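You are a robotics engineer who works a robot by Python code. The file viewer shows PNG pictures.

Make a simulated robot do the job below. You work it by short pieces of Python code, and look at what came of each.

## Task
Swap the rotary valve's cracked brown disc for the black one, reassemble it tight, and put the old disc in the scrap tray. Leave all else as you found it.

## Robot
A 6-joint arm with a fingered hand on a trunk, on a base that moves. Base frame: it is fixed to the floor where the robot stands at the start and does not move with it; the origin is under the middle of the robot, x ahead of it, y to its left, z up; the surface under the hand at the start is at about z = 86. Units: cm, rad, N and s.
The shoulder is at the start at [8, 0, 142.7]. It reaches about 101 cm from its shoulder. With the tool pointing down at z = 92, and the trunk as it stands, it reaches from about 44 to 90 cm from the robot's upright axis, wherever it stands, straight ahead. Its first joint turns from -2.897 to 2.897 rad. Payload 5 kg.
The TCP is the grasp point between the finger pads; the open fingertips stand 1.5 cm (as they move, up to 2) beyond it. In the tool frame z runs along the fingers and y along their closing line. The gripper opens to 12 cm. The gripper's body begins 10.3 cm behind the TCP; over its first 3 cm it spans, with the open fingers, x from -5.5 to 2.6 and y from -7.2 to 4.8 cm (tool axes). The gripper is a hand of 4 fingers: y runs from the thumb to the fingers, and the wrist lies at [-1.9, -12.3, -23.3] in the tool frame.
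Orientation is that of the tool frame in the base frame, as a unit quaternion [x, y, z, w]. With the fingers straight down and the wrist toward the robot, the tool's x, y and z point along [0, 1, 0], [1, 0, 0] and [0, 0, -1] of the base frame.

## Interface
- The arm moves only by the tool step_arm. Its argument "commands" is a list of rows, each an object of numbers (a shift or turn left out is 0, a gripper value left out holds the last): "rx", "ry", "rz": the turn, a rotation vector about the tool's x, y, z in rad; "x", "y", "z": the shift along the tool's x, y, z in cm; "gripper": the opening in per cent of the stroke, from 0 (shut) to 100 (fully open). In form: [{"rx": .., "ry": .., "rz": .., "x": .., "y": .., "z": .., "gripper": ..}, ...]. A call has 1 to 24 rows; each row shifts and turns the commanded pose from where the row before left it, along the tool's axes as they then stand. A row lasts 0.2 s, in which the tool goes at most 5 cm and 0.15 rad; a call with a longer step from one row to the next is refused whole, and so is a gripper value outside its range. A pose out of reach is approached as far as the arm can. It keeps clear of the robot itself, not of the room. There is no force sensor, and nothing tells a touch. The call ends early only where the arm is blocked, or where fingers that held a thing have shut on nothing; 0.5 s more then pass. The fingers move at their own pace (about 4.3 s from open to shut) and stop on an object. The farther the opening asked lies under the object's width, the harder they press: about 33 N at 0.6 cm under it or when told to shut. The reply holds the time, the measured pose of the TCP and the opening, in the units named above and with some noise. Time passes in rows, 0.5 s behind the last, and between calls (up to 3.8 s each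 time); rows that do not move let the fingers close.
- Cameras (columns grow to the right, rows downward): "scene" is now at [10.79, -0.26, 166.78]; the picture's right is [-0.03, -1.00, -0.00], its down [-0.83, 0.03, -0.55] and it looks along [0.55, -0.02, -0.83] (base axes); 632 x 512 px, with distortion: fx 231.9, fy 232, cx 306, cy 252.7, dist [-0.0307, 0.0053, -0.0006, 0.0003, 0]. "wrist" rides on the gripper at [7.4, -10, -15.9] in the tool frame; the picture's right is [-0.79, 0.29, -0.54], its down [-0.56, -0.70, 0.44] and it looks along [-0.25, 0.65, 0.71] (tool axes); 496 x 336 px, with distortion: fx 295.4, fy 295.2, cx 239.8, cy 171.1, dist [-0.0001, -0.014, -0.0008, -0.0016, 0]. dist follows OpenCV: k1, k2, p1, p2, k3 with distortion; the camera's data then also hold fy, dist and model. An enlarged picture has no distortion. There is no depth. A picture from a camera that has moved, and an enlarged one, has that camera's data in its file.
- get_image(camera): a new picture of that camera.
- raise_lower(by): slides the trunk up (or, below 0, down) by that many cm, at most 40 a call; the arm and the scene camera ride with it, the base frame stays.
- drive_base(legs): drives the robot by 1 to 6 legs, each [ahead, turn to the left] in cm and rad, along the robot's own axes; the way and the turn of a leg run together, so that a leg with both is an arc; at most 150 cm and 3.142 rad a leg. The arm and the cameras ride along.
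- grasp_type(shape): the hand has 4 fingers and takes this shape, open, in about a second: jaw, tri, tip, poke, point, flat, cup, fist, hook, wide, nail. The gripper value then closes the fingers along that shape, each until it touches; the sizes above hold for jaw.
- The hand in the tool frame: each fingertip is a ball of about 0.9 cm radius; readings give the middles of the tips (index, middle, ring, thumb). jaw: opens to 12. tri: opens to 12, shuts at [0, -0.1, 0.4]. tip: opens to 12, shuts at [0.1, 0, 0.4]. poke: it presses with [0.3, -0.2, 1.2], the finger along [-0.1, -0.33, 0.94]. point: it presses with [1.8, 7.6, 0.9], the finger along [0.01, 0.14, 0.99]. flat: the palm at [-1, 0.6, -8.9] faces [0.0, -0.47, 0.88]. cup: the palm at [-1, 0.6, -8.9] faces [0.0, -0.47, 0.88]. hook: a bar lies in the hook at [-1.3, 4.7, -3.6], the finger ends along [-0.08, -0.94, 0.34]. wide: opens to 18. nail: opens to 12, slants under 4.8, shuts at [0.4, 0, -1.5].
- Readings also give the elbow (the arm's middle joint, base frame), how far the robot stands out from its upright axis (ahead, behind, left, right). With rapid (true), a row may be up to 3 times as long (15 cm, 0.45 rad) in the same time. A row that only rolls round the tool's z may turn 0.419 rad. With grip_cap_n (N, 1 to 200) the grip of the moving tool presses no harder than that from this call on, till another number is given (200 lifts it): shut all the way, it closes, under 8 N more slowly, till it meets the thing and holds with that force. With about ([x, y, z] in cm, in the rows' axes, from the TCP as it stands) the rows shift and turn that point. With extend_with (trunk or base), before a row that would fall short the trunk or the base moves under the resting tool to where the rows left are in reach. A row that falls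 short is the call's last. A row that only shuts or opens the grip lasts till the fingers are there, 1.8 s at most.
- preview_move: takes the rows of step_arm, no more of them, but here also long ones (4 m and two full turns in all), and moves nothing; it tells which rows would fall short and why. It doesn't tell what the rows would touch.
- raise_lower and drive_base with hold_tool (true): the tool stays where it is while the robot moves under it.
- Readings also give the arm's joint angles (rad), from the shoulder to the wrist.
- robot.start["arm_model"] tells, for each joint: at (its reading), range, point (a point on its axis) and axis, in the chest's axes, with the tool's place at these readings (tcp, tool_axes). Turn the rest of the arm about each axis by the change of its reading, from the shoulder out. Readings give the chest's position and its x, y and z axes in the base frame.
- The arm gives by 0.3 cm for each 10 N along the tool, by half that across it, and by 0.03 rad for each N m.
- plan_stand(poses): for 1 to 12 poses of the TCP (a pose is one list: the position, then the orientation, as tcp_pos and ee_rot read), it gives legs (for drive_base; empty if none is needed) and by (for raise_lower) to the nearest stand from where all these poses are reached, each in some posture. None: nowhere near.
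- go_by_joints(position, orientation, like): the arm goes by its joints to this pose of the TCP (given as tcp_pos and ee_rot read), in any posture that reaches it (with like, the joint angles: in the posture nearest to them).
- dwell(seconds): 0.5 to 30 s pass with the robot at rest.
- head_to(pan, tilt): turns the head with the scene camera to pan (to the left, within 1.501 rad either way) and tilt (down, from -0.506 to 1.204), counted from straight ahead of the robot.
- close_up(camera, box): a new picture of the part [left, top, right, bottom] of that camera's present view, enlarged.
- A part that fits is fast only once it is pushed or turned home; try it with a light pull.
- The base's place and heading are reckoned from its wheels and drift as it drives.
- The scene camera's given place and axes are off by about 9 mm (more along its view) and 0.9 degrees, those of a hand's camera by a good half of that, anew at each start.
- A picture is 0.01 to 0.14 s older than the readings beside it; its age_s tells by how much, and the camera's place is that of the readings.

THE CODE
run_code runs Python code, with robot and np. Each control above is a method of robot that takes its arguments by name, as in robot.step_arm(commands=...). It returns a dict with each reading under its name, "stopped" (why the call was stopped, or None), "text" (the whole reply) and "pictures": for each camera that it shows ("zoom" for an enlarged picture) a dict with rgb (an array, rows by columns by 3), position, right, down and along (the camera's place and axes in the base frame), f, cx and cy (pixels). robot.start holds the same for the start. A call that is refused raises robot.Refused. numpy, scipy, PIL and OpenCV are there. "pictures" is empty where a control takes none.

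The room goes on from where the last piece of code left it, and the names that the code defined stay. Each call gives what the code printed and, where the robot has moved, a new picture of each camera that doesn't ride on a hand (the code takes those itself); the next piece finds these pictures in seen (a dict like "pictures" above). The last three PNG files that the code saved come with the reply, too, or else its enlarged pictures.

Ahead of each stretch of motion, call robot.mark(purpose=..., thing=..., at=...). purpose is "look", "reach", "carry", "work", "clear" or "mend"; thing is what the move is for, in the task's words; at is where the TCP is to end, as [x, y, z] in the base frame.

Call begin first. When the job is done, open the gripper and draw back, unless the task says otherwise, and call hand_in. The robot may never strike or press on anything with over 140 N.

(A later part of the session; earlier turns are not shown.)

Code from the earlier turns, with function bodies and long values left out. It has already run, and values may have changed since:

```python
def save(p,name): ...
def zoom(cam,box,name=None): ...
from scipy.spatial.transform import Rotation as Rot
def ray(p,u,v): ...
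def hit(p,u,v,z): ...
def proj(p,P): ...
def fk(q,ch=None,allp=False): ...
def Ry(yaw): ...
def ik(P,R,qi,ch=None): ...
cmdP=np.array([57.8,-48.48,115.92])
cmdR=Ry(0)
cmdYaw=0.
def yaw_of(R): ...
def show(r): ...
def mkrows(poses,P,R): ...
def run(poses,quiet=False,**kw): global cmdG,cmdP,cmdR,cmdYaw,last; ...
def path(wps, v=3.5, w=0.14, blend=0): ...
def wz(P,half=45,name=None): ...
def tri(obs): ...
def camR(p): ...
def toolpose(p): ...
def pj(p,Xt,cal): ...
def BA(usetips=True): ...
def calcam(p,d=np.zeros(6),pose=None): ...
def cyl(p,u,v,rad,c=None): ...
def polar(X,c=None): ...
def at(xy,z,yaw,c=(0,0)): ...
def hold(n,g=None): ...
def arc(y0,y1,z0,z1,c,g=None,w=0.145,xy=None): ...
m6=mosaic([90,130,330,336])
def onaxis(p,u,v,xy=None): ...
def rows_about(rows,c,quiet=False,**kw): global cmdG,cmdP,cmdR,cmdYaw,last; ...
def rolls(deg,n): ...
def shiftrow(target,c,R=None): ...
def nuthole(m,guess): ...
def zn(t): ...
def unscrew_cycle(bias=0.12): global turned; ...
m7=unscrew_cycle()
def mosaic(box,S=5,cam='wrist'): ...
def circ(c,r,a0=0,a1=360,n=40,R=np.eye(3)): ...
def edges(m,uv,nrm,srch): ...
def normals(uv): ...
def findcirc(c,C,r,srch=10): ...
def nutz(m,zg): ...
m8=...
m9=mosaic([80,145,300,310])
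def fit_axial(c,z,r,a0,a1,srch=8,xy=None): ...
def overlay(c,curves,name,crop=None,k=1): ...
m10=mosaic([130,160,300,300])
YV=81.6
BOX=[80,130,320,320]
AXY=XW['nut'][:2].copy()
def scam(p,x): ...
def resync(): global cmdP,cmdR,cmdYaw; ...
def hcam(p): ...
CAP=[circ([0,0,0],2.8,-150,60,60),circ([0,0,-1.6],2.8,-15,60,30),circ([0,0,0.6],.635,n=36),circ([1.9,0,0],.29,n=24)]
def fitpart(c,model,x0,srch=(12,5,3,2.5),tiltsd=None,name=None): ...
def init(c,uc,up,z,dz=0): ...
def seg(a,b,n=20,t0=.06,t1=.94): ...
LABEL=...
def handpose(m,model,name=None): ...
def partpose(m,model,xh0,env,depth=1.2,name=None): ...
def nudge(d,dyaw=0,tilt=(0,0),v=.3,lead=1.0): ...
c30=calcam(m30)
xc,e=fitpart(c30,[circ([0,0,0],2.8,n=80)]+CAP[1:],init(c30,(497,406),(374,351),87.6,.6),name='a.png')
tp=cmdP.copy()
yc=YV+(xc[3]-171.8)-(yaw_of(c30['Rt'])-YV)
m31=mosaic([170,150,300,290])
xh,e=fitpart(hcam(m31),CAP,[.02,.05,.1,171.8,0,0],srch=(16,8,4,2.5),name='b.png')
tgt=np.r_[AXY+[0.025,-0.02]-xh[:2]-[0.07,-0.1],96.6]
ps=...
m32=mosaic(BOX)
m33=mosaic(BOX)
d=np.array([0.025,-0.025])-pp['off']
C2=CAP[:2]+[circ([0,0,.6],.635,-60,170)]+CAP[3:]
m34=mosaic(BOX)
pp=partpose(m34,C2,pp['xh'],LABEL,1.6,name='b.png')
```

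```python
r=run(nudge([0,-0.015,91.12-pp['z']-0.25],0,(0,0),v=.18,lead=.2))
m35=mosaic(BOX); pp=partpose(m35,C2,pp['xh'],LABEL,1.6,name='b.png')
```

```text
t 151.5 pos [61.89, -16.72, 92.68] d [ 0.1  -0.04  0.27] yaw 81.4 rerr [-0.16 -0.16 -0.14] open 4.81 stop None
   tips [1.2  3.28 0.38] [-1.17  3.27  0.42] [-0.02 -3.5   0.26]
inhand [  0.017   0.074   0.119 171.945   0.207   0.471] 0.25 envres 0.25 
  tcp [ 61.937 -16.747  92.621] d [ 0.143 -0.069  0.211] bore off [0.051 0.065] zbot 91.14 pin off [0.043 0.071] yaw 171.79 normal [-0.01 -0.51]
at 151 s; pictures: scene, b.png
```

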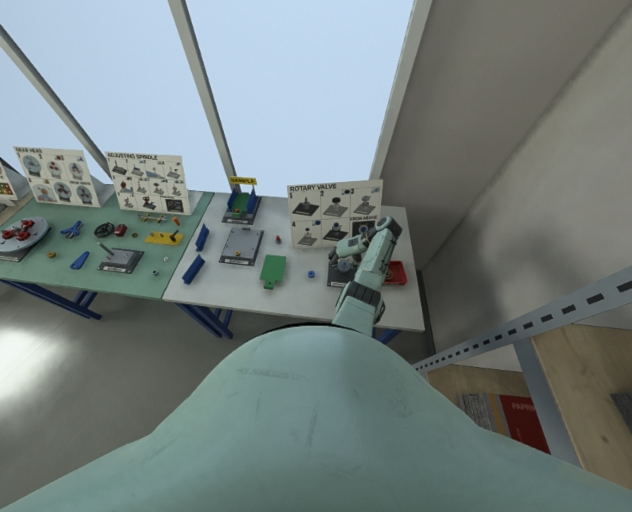

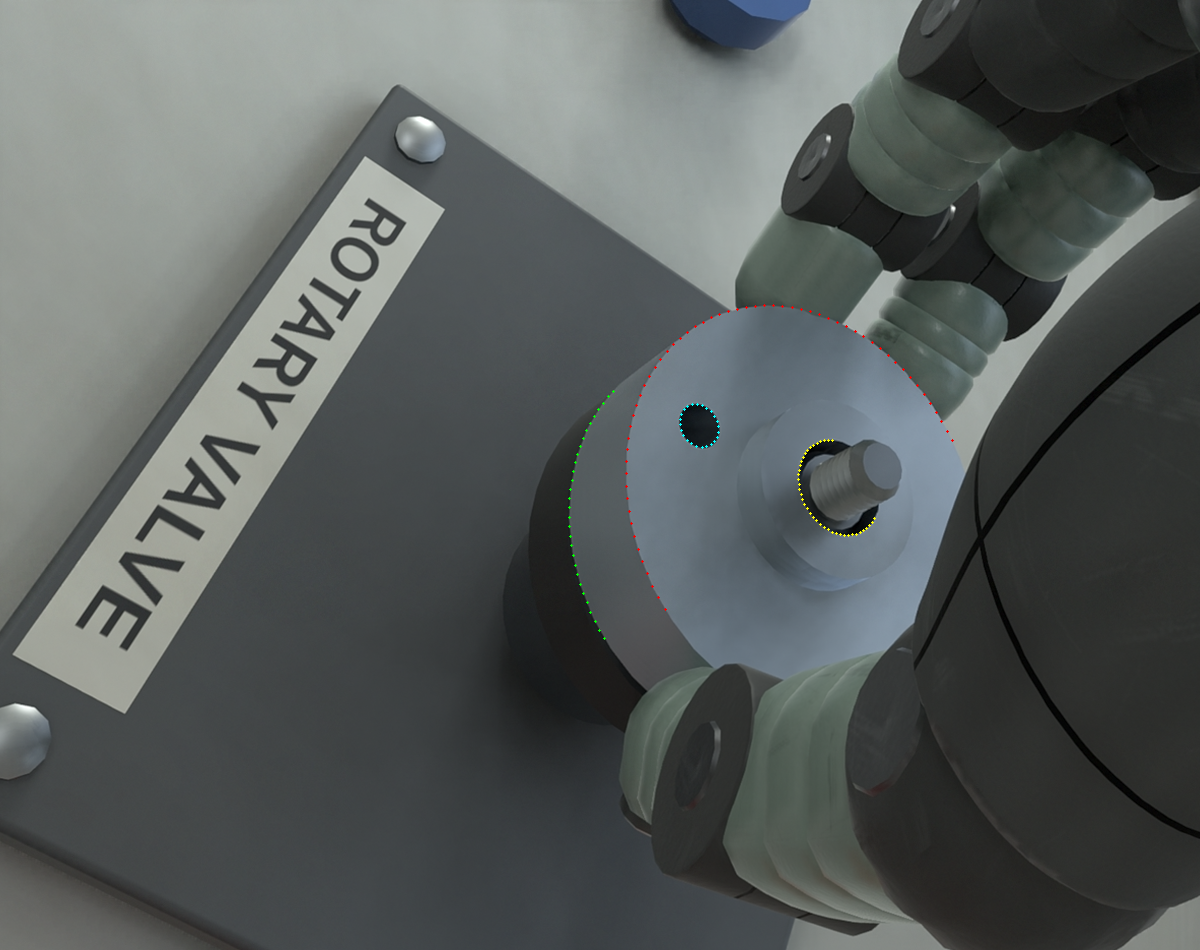

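```python
robot.mark(purpose='clear',thing='grey cap',at=[float(cmdP[0]),float(cmdP[1]),97])
p=cmdP+[0,0,.25]; r=run([(p,cmdR,None),(p,cmdR,64)])
m36=mosaic(BOX); partpose(m36,C2,pp['xh'],LABEL,1.6); save(m36,'a.png')
robot.mark(purpose='reach',thing='blue thumb nut',at=[60.85,-2.7,87.65])
ps=path([(cmdP+[0,0,4.4],YV,64,1.1),([61.3,-10,97.3],82,44,2.3),([60.82,-2.7,92.5],83,44,2.4),([60.82,-2.7,90.3],83,44,.75)],blend=1)
r=run(ps)
m37=mosaic([150,170,280,300]); save(m37,'b.png')
```

```text
t 153.1 pos [61.9, -16.73, 92.66] d [ 0.11 -0.05  0.  ] yaw 81.4 rerr [-0.15 -0.05 -0.14] open 7.68 stop None
   tips [1.13 4.71 0.52] [-1.08  4.7   0.44] [-0.04 -4.88  0.42]
inhand [  0.014   0.077   0.135 171.95    0.086   0.411] 0.25 envres 0.25 
  tcp [ 61.941 -16.761  92.6  ] d [ 0.147 -0.083 -0.06 ] bore off [0.053 0.051] zbot 91.14 pin off [0.045 0.059] yaw 171.77 normal [-0.05 -0.43]
t 156.3 pos [60.9, -2.77, 90.28] d [ 0.08 -0.07 -0.02] yaw 82.8 rerr [ 0.12  0.11 -0.22] open 5.15 stop None
   tips [1.06 3.46 0.53] [-1.17  3.49  0.49] [-0.03 -3.61  0.38]
at 156 s; pictures: scene, a.png, b.png
```

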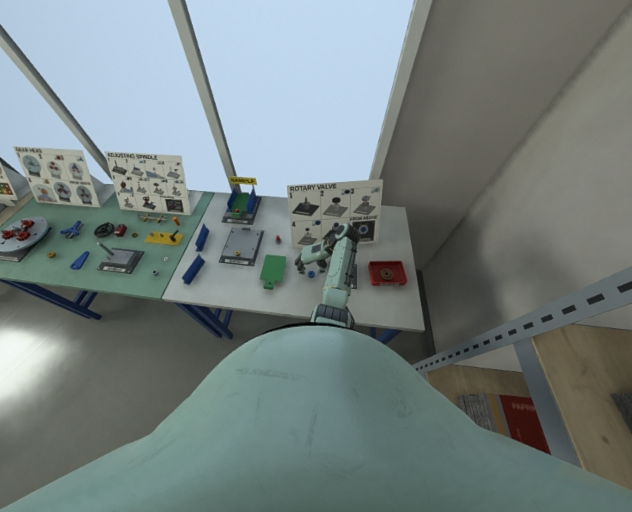

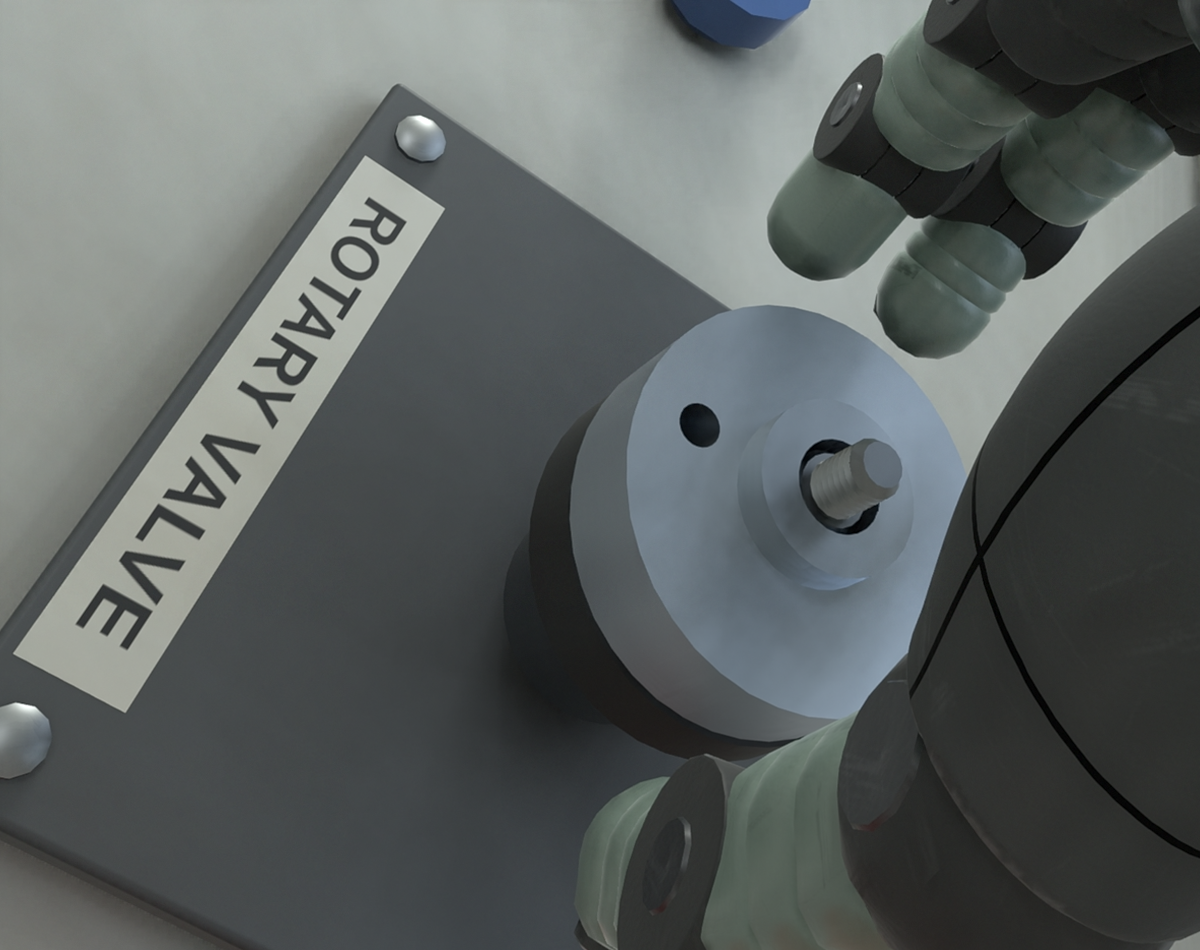

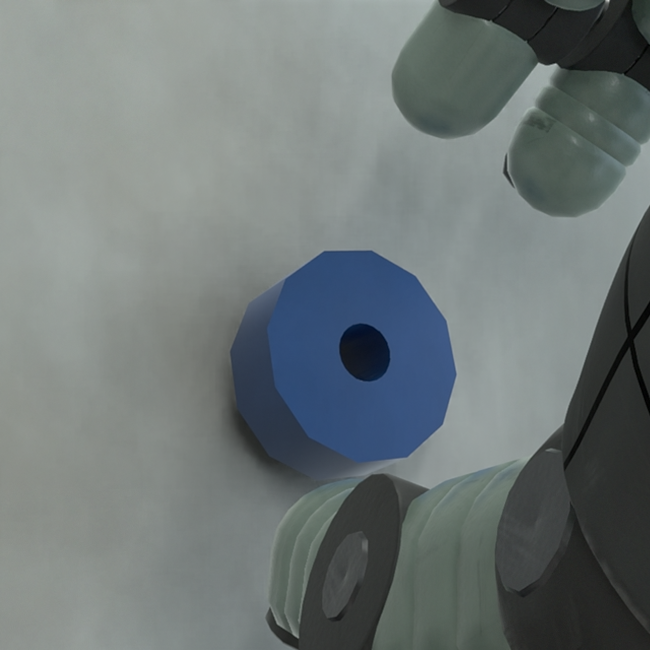

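```python
def flat(k,z):
    a,b=np.radians([30*k-15,30*k+15]); return seg(np.array([1.6*np.cos(a),1.6*np.sin(a),z]),np.array([1.6*np.cos(b),1.6*np.sin(b),z]),8,.15,.85)
NUT=[flat(k,0) for k in (-6,-5,-4,-3,-2,-1,0,1,2)]+[flat(k,-1.2) for k in (0,1,2)]+[circ([0,0,0],.40,n=36)]
c37=calcam(m37); a=hit(c37,365,352,87.85)
xn,e=fitpart(c37,NUT+[flat(k,0) for k in (3,4,5)],[*a,174,0,0],name='a.png'); print(xn,e,xn[:3]-c37['P'])
for m in (m6,m7,m8,m9,m10): print(fitpart(hcam(m),NUT,[0.03,.14,.2,171.6,0,0],srch=(16,8,4,2.5)))
for m in (m6,m7,m8): partpose(m,NUT,[0.03,.14,.2,171.6,0,0],LABEL[:3],1.8)
```

```text
[ 60.795  -2.583  87.755 176.088   0.204   0.185] 0.22 [ 0.014  0.108 -2.539]
(array([  0.018,   0.181,   0.222, 171.211,  -0.082,   0.15 ]), 0.63)
(array([  0.007,   0.178,   0.215, 172.474,  -0.283,   0.126]), 0.33)
(array([ -0.032,   0.173,   0.228, 176.128,  -0.661,  -0.025]), 0.27)
(array([ -0.088,   0.143,   0.198, 173.788,  -0.504,  -0.33 ]), 0.25)
(array([ -0.112,   0.123,   0.229, 174.323,  -0.302,  -1.753]), 0.25)
inhand [  0.017   0.179   0.223 171.07   -0.023   0.229] 0.66 envres 0.25 
  tcp [ 61.918 -16.866  94.995] d [-0.069 -0.004 -0.155] bore off [-0.024  0.036] zbot 93.42 pin off [-0.035 -0.475] yaw -172.55 normal [ 0.12 -0.07]
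inhand [  0.012   0.182   0.207 172.599  -0.307   0.078] 0.37 envres 0.24 
  tcp [ 61.945 -16.83   95.024] d [ 0.019  0.134 -0.269] bore off [0.001 0.073] zbot 93.43 pin off [-0.003 -0.49 ] yaw -170.97 normal [ 0.05 -0.06]
inhand [ -0.035   0.169   0.234 176.126  -0.688   0.004] 0.28 envres 0.22 
  tcp [ 61.906 -16.821  95.572] d [-0.02   0.143 -0.216] bore off [-0.066  0.045] zbot 94.01 pin off [-0.048 -0.631] yaw -167.49 normal [-0.43  0.31]
at 156 s; pictures: a.png
```

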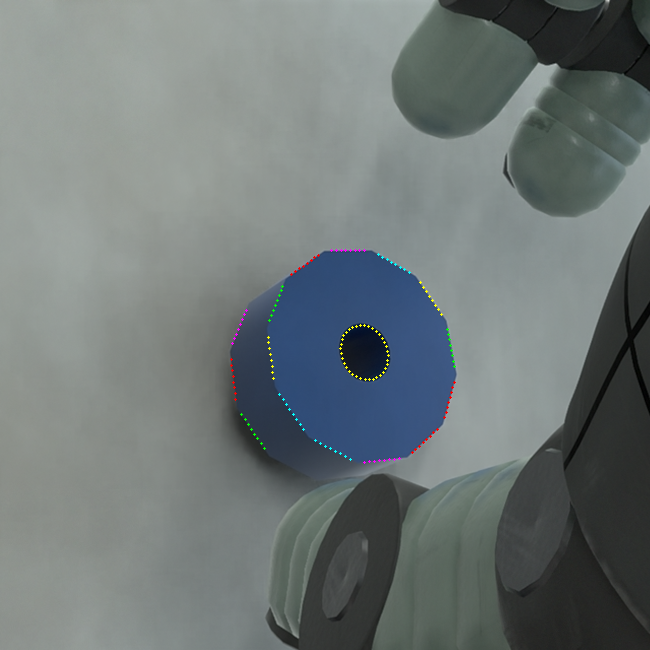

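```python
tp=cmdP+[0.01,-0.05,0]
ps=path([([tp[0],tp[1],88.2],86,40,.55),([tp[0],tp[1],87.62],86,38,.3)]); ps+=[(ps[-1][0],ps[-1][1],None),(ps[-1][0],ps[-1][1],15)]
r=run(ps,grip_cap_n=18)
m38=mosaic([180,170,290,280]); xh,e=fitpart(hcam(m38),NUT,[0,.16,.2,171.6,0,0],srch=(16,8,4,2.5),name='a.png'); print(xh,e)
assert e<.7 and abs(xh[4:]).max()<3
cn=(Ry(YV).T@np.r_[xh[:2],0])[:2]; print(cn)
tgt=at(AXY+[-0.05,0.1],96.75,98,cn)
robot.mark(purpose='carry',thing='blue thumb nut, onto the threaded stud',at=[float(tgt[0]),float(tgt[1]),95.6])
ps=path([(cmdP+[0,0,2],86,None,1),([61,-4.5,96.5],89,None,2.3),(tgt+[-.2,3,2],96,None,2.6),(tgt+[0,0,.7],98,None,1.2),(tgt,98,None,.35)],blend=1)
r=run(ps)
NBOX=[75,140,300,310]
m39=mosaic(NBOX); pp=partpose(m39,NUT,xh,LABEL,1.8,name='b.png')
```

```text
t 159.3 pos [60.8, -2.87, 87.83] d [-0.03 -0.12  0.21] yaw 86.0 rerr [ 0.12  0.11 -0.01] open 2.79 stop None
   tips [1.11 2.15 0.41] [-1.13  2.1   0.39] [-0.02 -2.1   0.31]
[ -0.013   0.202   0.189 170.8    -1.658  -1.45 ] 0.25
[0.043 0.198]
t 162.7 pos [61.94, -16.94, 96.96] d [ 0.02 -0.13  0.21] yaw 97.8 rerr [ 0.   0.  -0.2] open 2.33 stop None
   tips [1.08 1.95 0.51] [-1.14  2.05  0.38] [-0.02 -2.1   0.31]
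inhand [  0.      0.195   0.097 171.184  -1.461  -1.835] 0.5 envres 0.25 
  tcp [ 62.022 -16.959  96.788] d [ 0.099 -0.144  0.038] bore off [ 0.135 -0.067] zbot 95.09 pin off [ 0.125 -0.577] yaw -172.57 normal [-2.26  0.65]
at 163 s; pictures: scene, a.png, b.png
```

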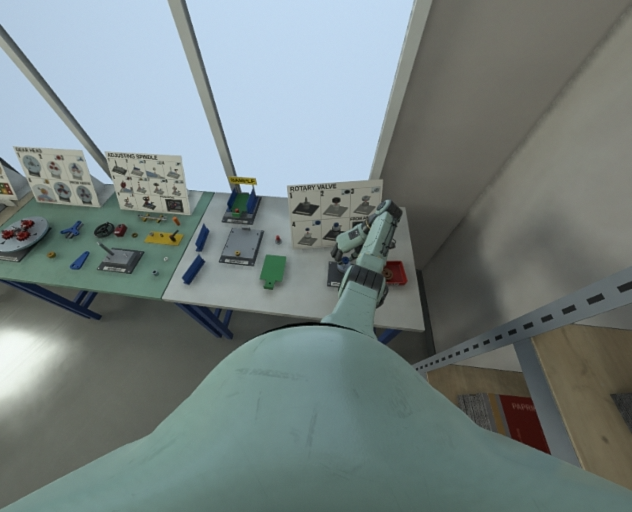

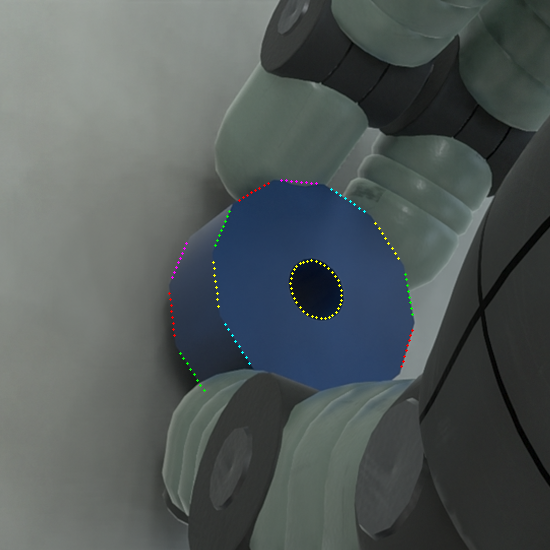

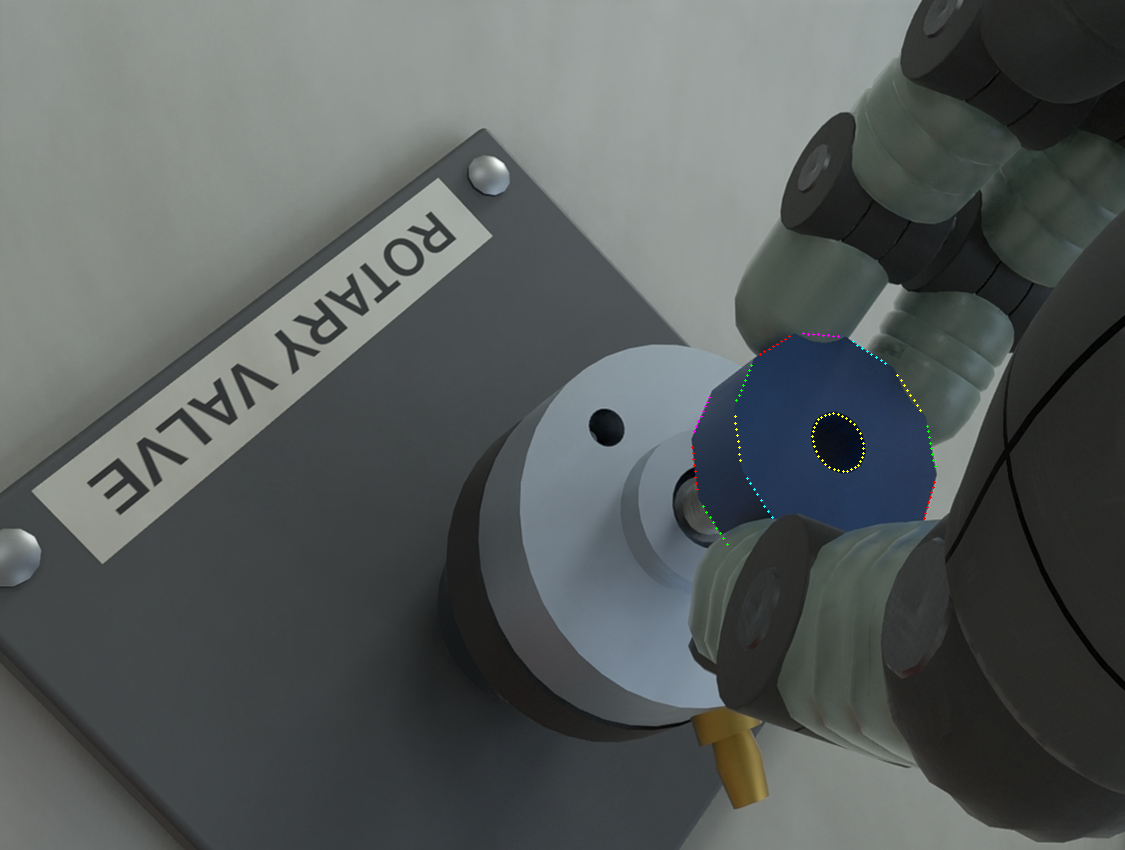

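```python
NUT=[flat(k,0) for k in (-6,-5,-3,-1,0,1,2)]+[flat(k,-1.2) for k in (0,1)]+[flat(2,-1.2)[:6]]+[circ([0,0,0],.40,n=36)]
partpose(m6,NUT,[0.03,.14,.2,171.6,0,0],LABEL[:3],1.8); partpose(m7,NUT,[0.03,.14,.2,171.6,0,0],LABEL[:3],1.8); pp=partpose(m39,NUT,pp['xh'],LABEL,1.8)
r=run(nudge([-0.08,0.085,-0.6],0,(0.6,2.0),v=.15,lead=.75))
m40=mosaic(NBOX); pp=partpose(m40,NUT,pp['xh'],LABEL,1.8,name='b.png')
```

```text
inhand [  0.023   0.189   0.212 171.243   0.087   0.139] 0.48 envres 0.25 
  tcp [ 61.918 -16.866  94.995] d [-0.069 -0.004 -0.155] bore off [-0.019  0.052] zbot 93.41 pin off [-0.029 -0.465] yaw -172.38 normal [ 0.06 -0.21]
inhand [  0.006   0.176   0.22  172.678  -0.213   0.158] 0.27 envres 0.24 
  tcp [ 61.945 -16.83   95.024] d [ 0.019  0.134 -0.269] bore off [-0.007  0.067] zbot 93.45 pin off [-0.01  -0.498] yaw -170.89 normal [ 0.15 -0.12]
inhand [ -0.004   0.192   0.107 171.243  -1.294  -1.742] 0.31 envres 0.25 
  tcp [ 62.022 -16.959  96.788] d [ 0.099 -0.144  0.038] bore off [ 0.127 -0.068] zbot 95.10 pin off [ 0.118 -0.58 ] yaw -172.52 normal [-2.12  0.52]
t 164.1 pos [61.71, -16.75, 96.12] d [-0.13 -0.02 -0.03] yaw 97.8 rerr [ 0.08 -0.23 -0.21] open 2.33 stop None
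   tips [1.08 1.95 0.51] [-1.14  2.05  0.38] [-0.02 -2.1   0.31]
inhand [ -0.003   0.189   0.107 171.282  -1.153  -1.676] 0.31 envres 0.25 
  tcp [ 61.88  -16.786  96.208] d [ 0.037 -0.057  0.058] bore off [-0.071  0.122] zbot 94.52 pin off [-0.082 -0.39 ] yaw -172.52 normal [-0.17 -0.12]
at 164 s; pictures: scene, b.png
```

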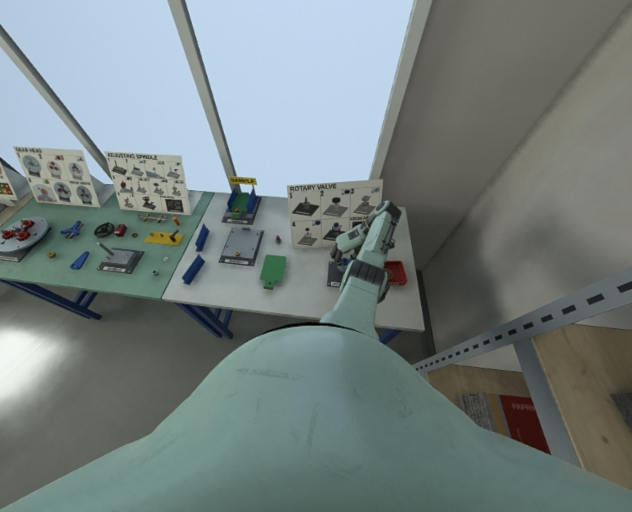

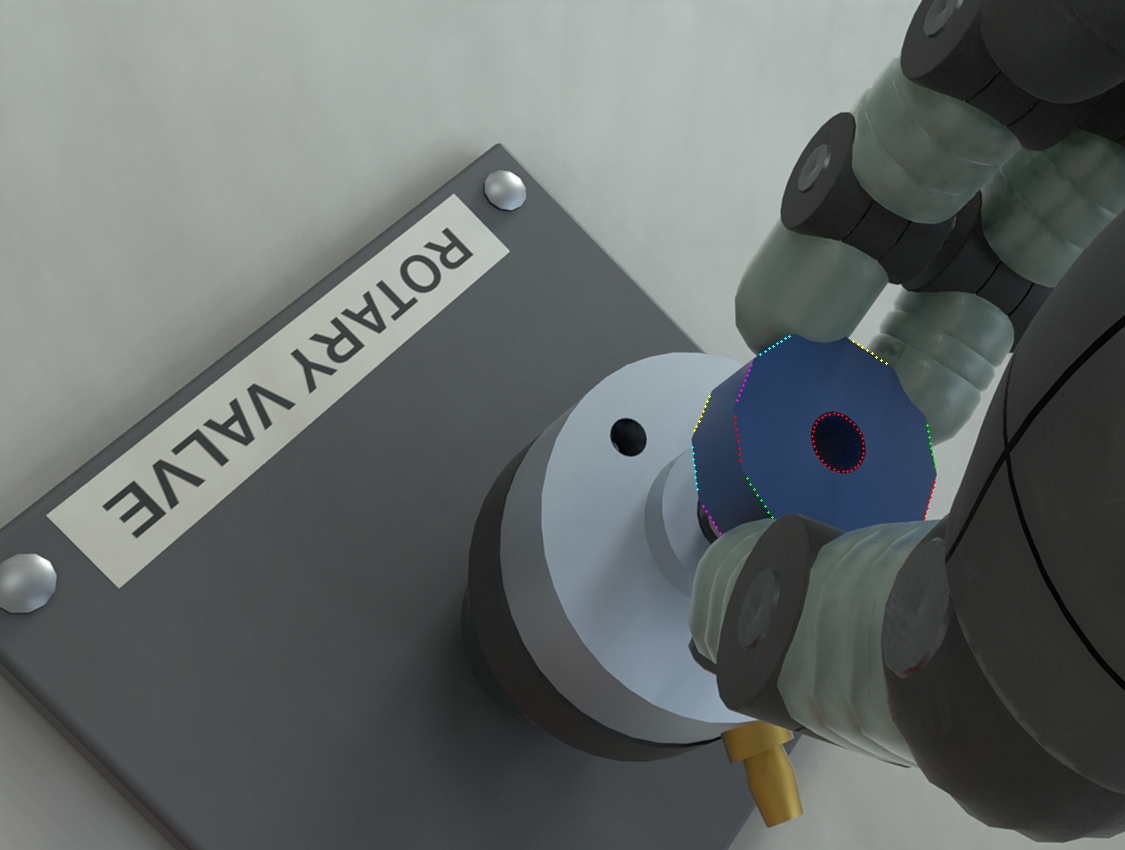

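```python
r=run(nudge([0.04,-0.05,-0.88],0,(0,0),v=.12,lead=.12))
m41=mosaic(NBOX); pp=partpose(m41,NUT,pp['xh'],LABEL,1.8,name='b.png'); print(nutz(m41,95.8))
```

```text
t 166.0 pos [62.03, -17.0, 95.52] d [ 0.15 -0.22  0.25] yaw 97.8 rerr [ 0.19 -0.22 -0.21] open 2.33 stop None
   tips [1.08 1.95 0.51] [-1.14  2.05  0.38] [-0.02 -2.1   0.31]
inhand [ -0.003   0.172   0.156 171.425  -0.842  -1.523] 0.27 envres 0.24 
  tcp [ 61.94  -16.906  95.473] d [ 0.056 -0.127  0.203] bore off [-0.012 -0.002] zbot 93.83 pin off [-0.022 -0.518] yaw -172.40 normal [ 0.06 -0.56]
(array([ 61.892, -16.719,  95.637]), array([-0.234, -5.331,  0.015]), array([-7.279, -2.14 , -1.528]))
at 166 s; pictures: scene, b.png
```

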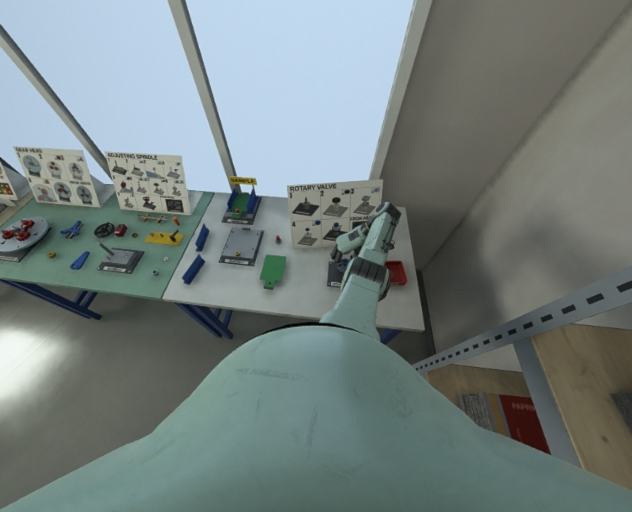

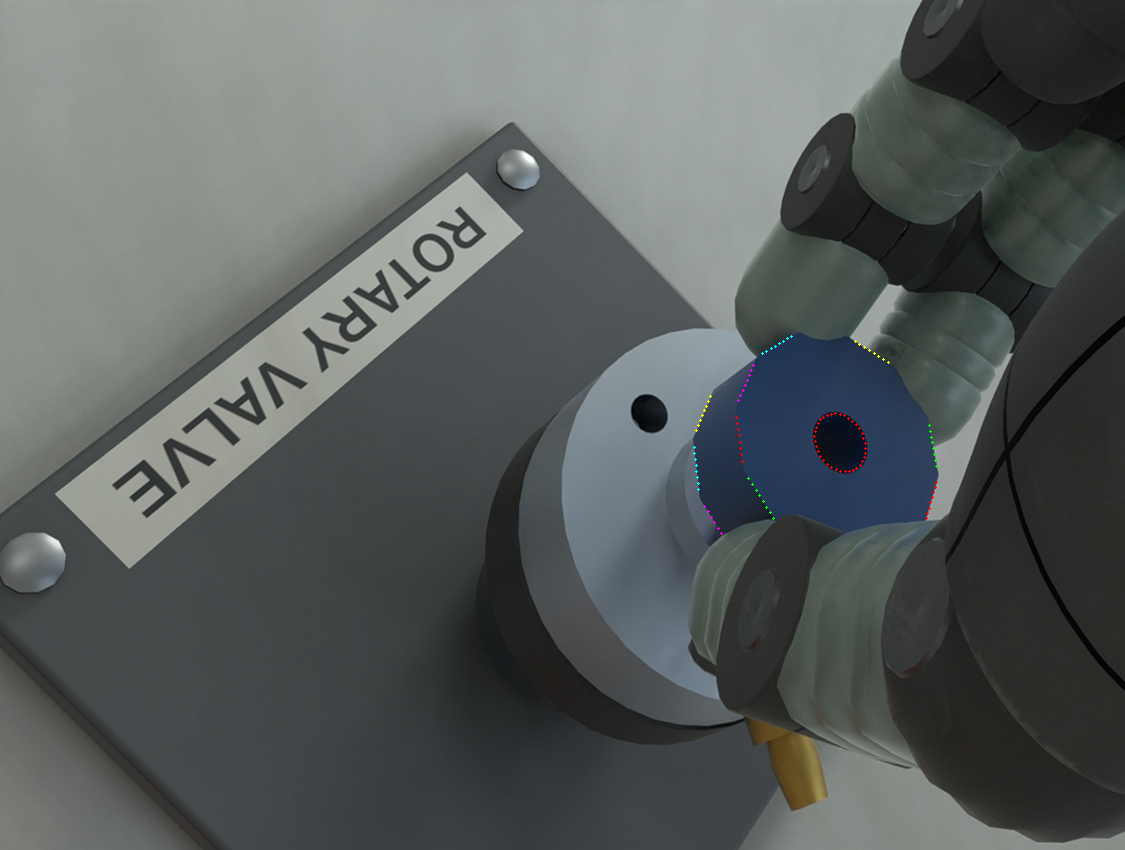

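```python
robot.mark(purpose='work',thing='screw the blue thumb nut on',at=[float(AXY[0]),float(AXY[1]),95.4])
AXC=np.array([61.85,-16.62]); CN=(0.02,0.18)
tiltv=Rot.from_matrix(Ry(98).T@cmdR).as_rotvec(); z0=cmdP[2]; A0=(cmdP+cmdR@np.r_[CN,0])[:2]
ps=[]
for k in range(1,25):
    s=k/24; R=Ry(98-204*s)@Rot.from_rotvec(tiltv*min(1,2*(1-s))).as_matrix()
    ps.append((np.r_[A0+(AXC-A0)*min(1,3*s),z0-0.04*s]-R@np.r_[CN,0],R,None))
r=run(ps)
m42=mosaic([150,160,290,290]); save(m42,'a.png'); print(fitpart(hcam(m42),NUT,pp['xh']))
def regrip(yaw,z,cap=20,look=True):
    rows_about([{'gripper':40}]+rolls(yaw-cmdYaw,14)+[shiftrow(np.r_[AXC,z],CN,Ry(yaw)),{'gripper':15}],CN,grip_cap_n=cap)
    m=mosaic(NBOX); q=partpose(m,NUT,[0,.18,.2,171.6,0,0],LABEL[:3],1.8,name='b.png'); print('  rel cap',nutz(m,q['z']+1.8)[0]); return m,q
m43,pp=regrip(104,95.45)
```

```text
t 171.5 pos [61.9, -16.66, 95.54] d [ 0.02 -0.22  0.31] yaw -106.2 rerr [-0.36 -0.07 -0.21] open 2.38 stop None
   tips [1.06 2.03 0.42] [-1.27  2.01  0.46] [ 0.09 -2.06  0.29]
(array([ -0.047,   0.163,   0.183, 170.173,  -0.242,   0.038]), 0.25)
t 177.6 pos [61.86, -16.82, 95.48] d [-0.05 -0.03  0.03] yaw 104.0 rerr [-0.01  0.11  0.01] open 2.47 stop None
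   tips [1.18 2.01 0.45] [-1.09  2.06  0.41] [-0.01 -2.06  0.29]
inhand [ -0.03    0.166   0.169 170.004   0.09   -0.098] 0.26 envres 0.24 
  tcp [ 61.991 -16.781  95.333] d [ 0.079  0.009 -0.117] bore off [-0.004  0.092] zbot 93.70 pin off [ 0.014 -0.583] yaw -167.53 normal [ 0.01 -0.2 ]
  rel cap [ 61.901 -16.724  95.606]
at 178 s; pictures: scene, a.png, b.png
```

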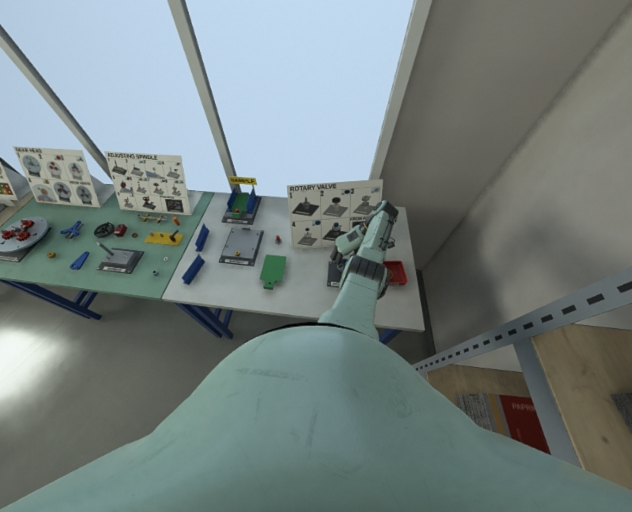

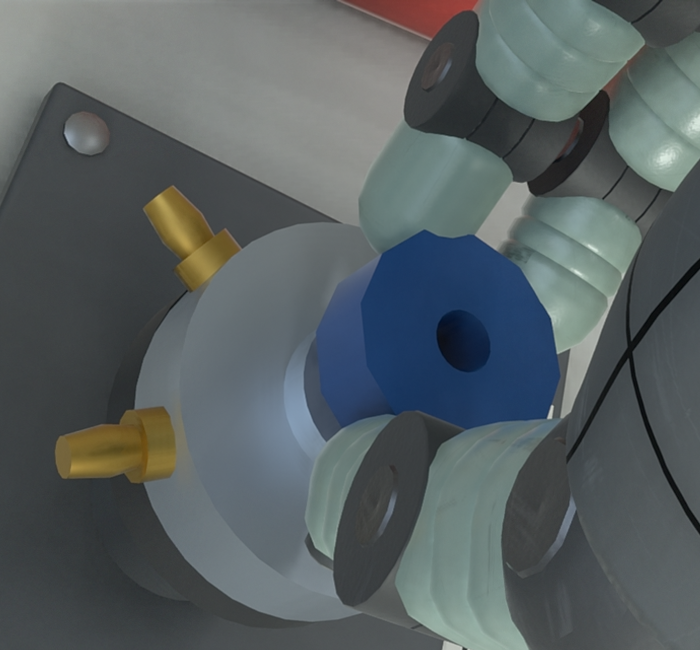

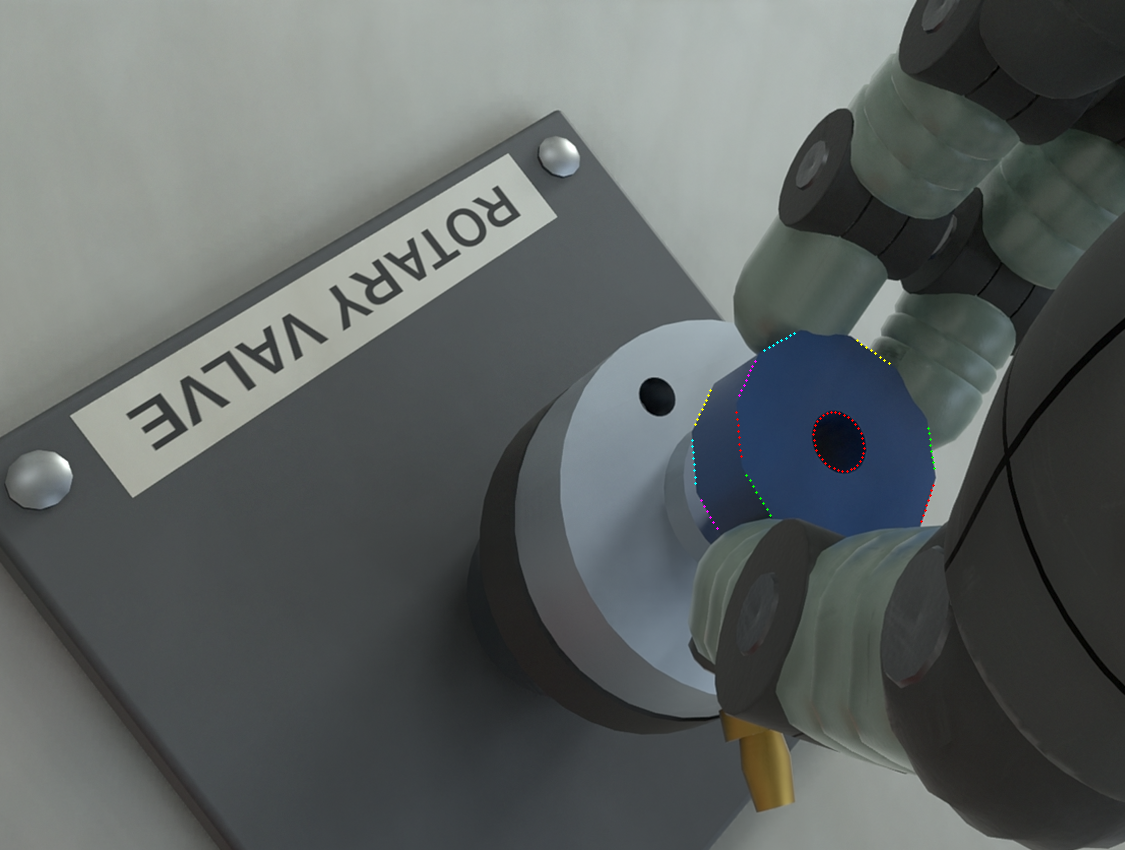

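```python
def ztop(m):
    xh,e=fitpart(hcam(m),NUT,[0,.18,.2,171.6,0,0]); uv=proj(hcam(m),xh[:3]); c=handpose(m,LABEL[:3]); return onaxis(c,*uv)
print('ref 210',ztop(m6),'ref 420',ztop(m7),'start',ztop(m41),'204',ztop(m43))
on=204
def screw_cycle():
    global on
    rows_about([{'z':0.15,'rz':0.07}]+rolls(-210+np.degrees(0.07),19),CN); on+=210
    m=mosaic([180,170,290,280]); x,e=fitpart(hcam(m),NUT,[0,.18,.2,171,0,0],name='a.png'); print('  end of stroke',x,e)
    m,q=regrip(104,95.5-zn(on)); print(on,ztop(m)); return m,q
for i in range(2): m44,pp=screw_cycle()
```

```text
ref 210 [ 61.872 -16.708  95.247] ref 420 [ 61.876 -16.71   95.314] start [ 61.868 -16.707  95.664] 204 [ 61.872 -16.712  95.6  ]
t 182.0 pos [61.86, -16.55, 95.33] d [-0.02 -0.11  0.03] yaw -106.1 rerr [ 0.07 -0.36 -0.1 ] open 2.43 stop None
   tips [1.06 2.02 0.49] [-1.09  2.06  0.41] [-0.01 -2.06  0.29]
  end of stroke [ -0.027   0.179   0.163 171.377   0.125  -0.058] 0.25
t 188.2 pos [61.97, -16.81, 95.52] d [ 0.06 -0.02  0.16] yaw 104.1 rerr [0.23 0.03 0.14] open 2.49 stop None
   tips [1.23 1.97 0.49] [-1.18  1.96  0.46] [-0.01 -2.06  0.29]
inhand [ -0.027   0.176   0.164 171.127  -0.187   0.06 ] 0.26 envres 0.24 
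  tcp [ 61.984 -16.777  95.287] d [ 0.071  0.013 -0.069] bore off [-0.009  0.1  ] zbot 93.65 pin off [ 0.017 -0.612] yaw -166.38 normal [-0.09  0.01]
  rel cap [ 61.893 -16.72   95.526]
414 [ 61.859 -16.707  95.562]
t 192.6 pos [61.85, -16.46, 95.26] d [-0.03 -0.02  0.05] yaw -106.1 rerr [-0.5  -0.28 -0.1 ] open 2.42 stop None
   tips [1.23 1.97 0.49] [-1.18  1.96  0.46] [-0.01 -2.06  0.29]
  end of stroke [ -0.033   0.176   0.183 172.651  -0.51   -0.398] 0.26
t 198.7 pos [61.88, -16.79, 95.39] d [-0.03 -0.    0.11] yaw 104.1 rerr [0.1  0.13 0.14] open 2.42 stop None
   tips [1.23 1.97 0.49] [-1.1   1.97  0.43] [-0.02 -2.19  0.3 ]
inhand [ -0.088   0.131   0.197 172.631  -0.001  -0.007] 0.29 envres 0.24 
  tcp [ 62.026 -16.744  95.188] d [ 0.113  0.046 -0.096] bore off [-0.011  0.075] zbot 93.59 pin off [ 0.028 -0.685] yaw -164.86 normal [ 0.08 -0.27]
  rel cap [ 61.904 -16.725  95.452]
624 [ 61.874 -16.713  95.46 ]
at 199 s; pictures: scene, a.png, b.png
```

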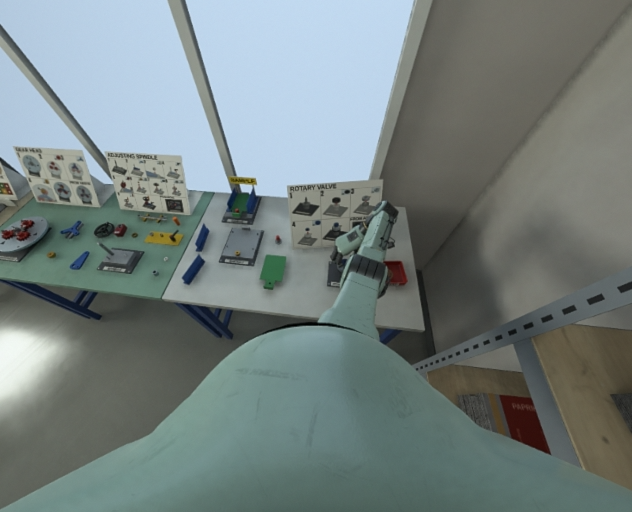

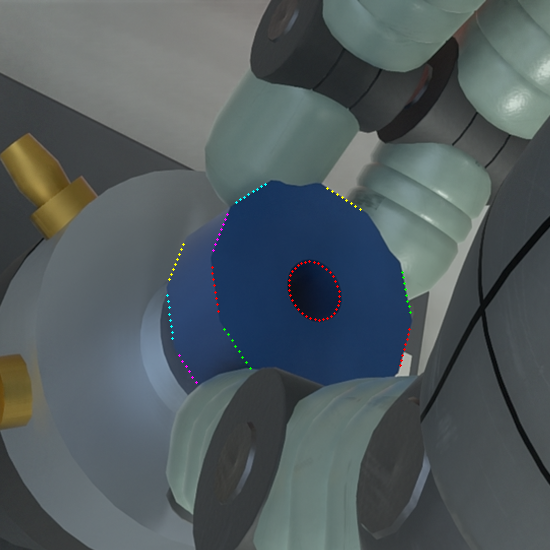

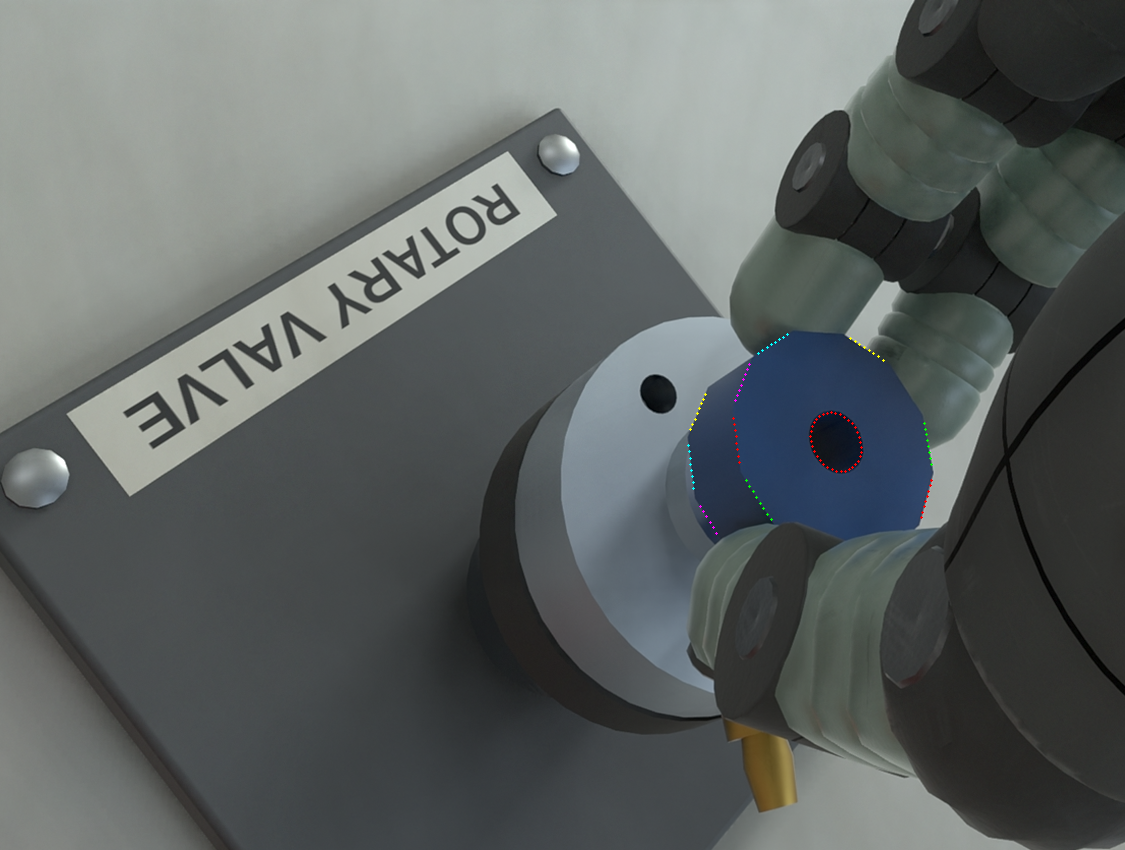

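```python
for i in range(3):
    m44,pp=screw_cycle()
    if ztop(m44)[2]<95.27: break
```

```text
t 203.1 pos [61.83, -16.49, 95.29] d [-0.05 -0.05  0.16] yaw -105.9 rerr [-0.5  -0.28  0.13] open 2.28 stop None
   tips [1.23 1.97 0.49] [-1.17  1.88  0.35] [ 0.11 -2.13  0.31]
  end of stroke [ -0.075   0.156   0.204 172.096  -0.267  -0.061] 0.25
t 209.0 pos [61.95, -16.78, 95.25] d [0.04 0.01 0.04] yaw 104.1 rerr [-0.11 -0.01  0.14] open 2.46 stop None
   tips [1.21 1.98 0.49] [-1.06  2.05  0.48] [ 0.1  -2.09  0.31]
inhand [ -0.007   0.185   0.164 172.265   0.218  -0.047] 0.32 envres 0.24 
  tcp [ 61.993 -16.822  95.126] d [ 0.08  -0.032 -0.084] bore off [0.007 0.078] zbot 93.49 pin off [ 0.043 -0.671] yaw -165.24 normal [ 0.18 -0.23]
  rel cap [ 61.912 -16.728  95.377]
834 [ 61.89  -16.719  95.379]
t 213.4 pos [61.91, -16.6, 95.18] d [ 0.03 -0.16  0.12] yaw -105.7 rerr [-0.05 -0.34  0.26] open 2.35 stop None
   tips [1.21 1.98 0.49] [-1.12  2.06  0.41] [ 0.04 -2.12  0.29]
  end of stroke [ -0.033   0.214   0.171 172.83    0.197  -0.066] 0.27
t 219.4 pos [62.0, -16.91, 95.29] d [ 0.09 -0.12  0.15] yaw 104.1 rerr [-0.1  -0.13  0.14] open 2.49 stop None
   tips [1.06 2.1  0.41] [-1.16  1.96  0.41] [-0.07 -2.08  0.35]
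inhand [ -0.039   0.188   0.162 172.456   0.255   0.092] 0.47 envres 0.22 
  tcp [ 61.995 -16.819  95.086] d [ 0.082 -0.03  -0.051] bore off [-0.016  0.068] zbot 93.45 pin off [ 0.021 -0.687] yaw -165.05 normal [-0.03 -0.14]
  rel cap [ 61.902 -16.724  95.306]
1044 [ 61.867 -16.71   95.315]
t 223.8 pos [61.77, -16.55, 95.12] d [-0.11 -0.11  0.13] yaw -106.1 rerr [-0.37 -0.18 -0.1 ] open 2.44 stop None
   tips [1.08 2.06 0.57] [-1.03  1.97  0.38] [-0.07 -2.08  0.35]
  end of stroke [ -0.062   0.194   0.166 172.681  -0.284   0.13 ] 0.25
t 230.0 pos [61.92, -16.83, 95.08] d [ 0.01 -0.04  0.02] yaw 104.0 rerr [0.   0.   0.01] open 2.36 stop None
   tips [1.19 1.9  0.51] [-1.23  2.04  0.43] [-0.07 -2.08  0.35]
inhand [  0.014   0.118   0.173 172.509  -0.078  -0.006] 0.32 envres 0.24 
  tcp [ 61.932 -16.769  94.985] d [ 0.019  0.021 -0.08 ] bore off [-0.004  0.075] zbot 93.36 pin off [ 0.034 -0.68 ] yaw -165.04 normal [ 0.02 -0.18]
  rel cap [ 61.905 -16.725  95.24 ]
1254 [ 61.877 -16.714  95.237]
at 230 s; pictures: scene, a.png, b.png
```

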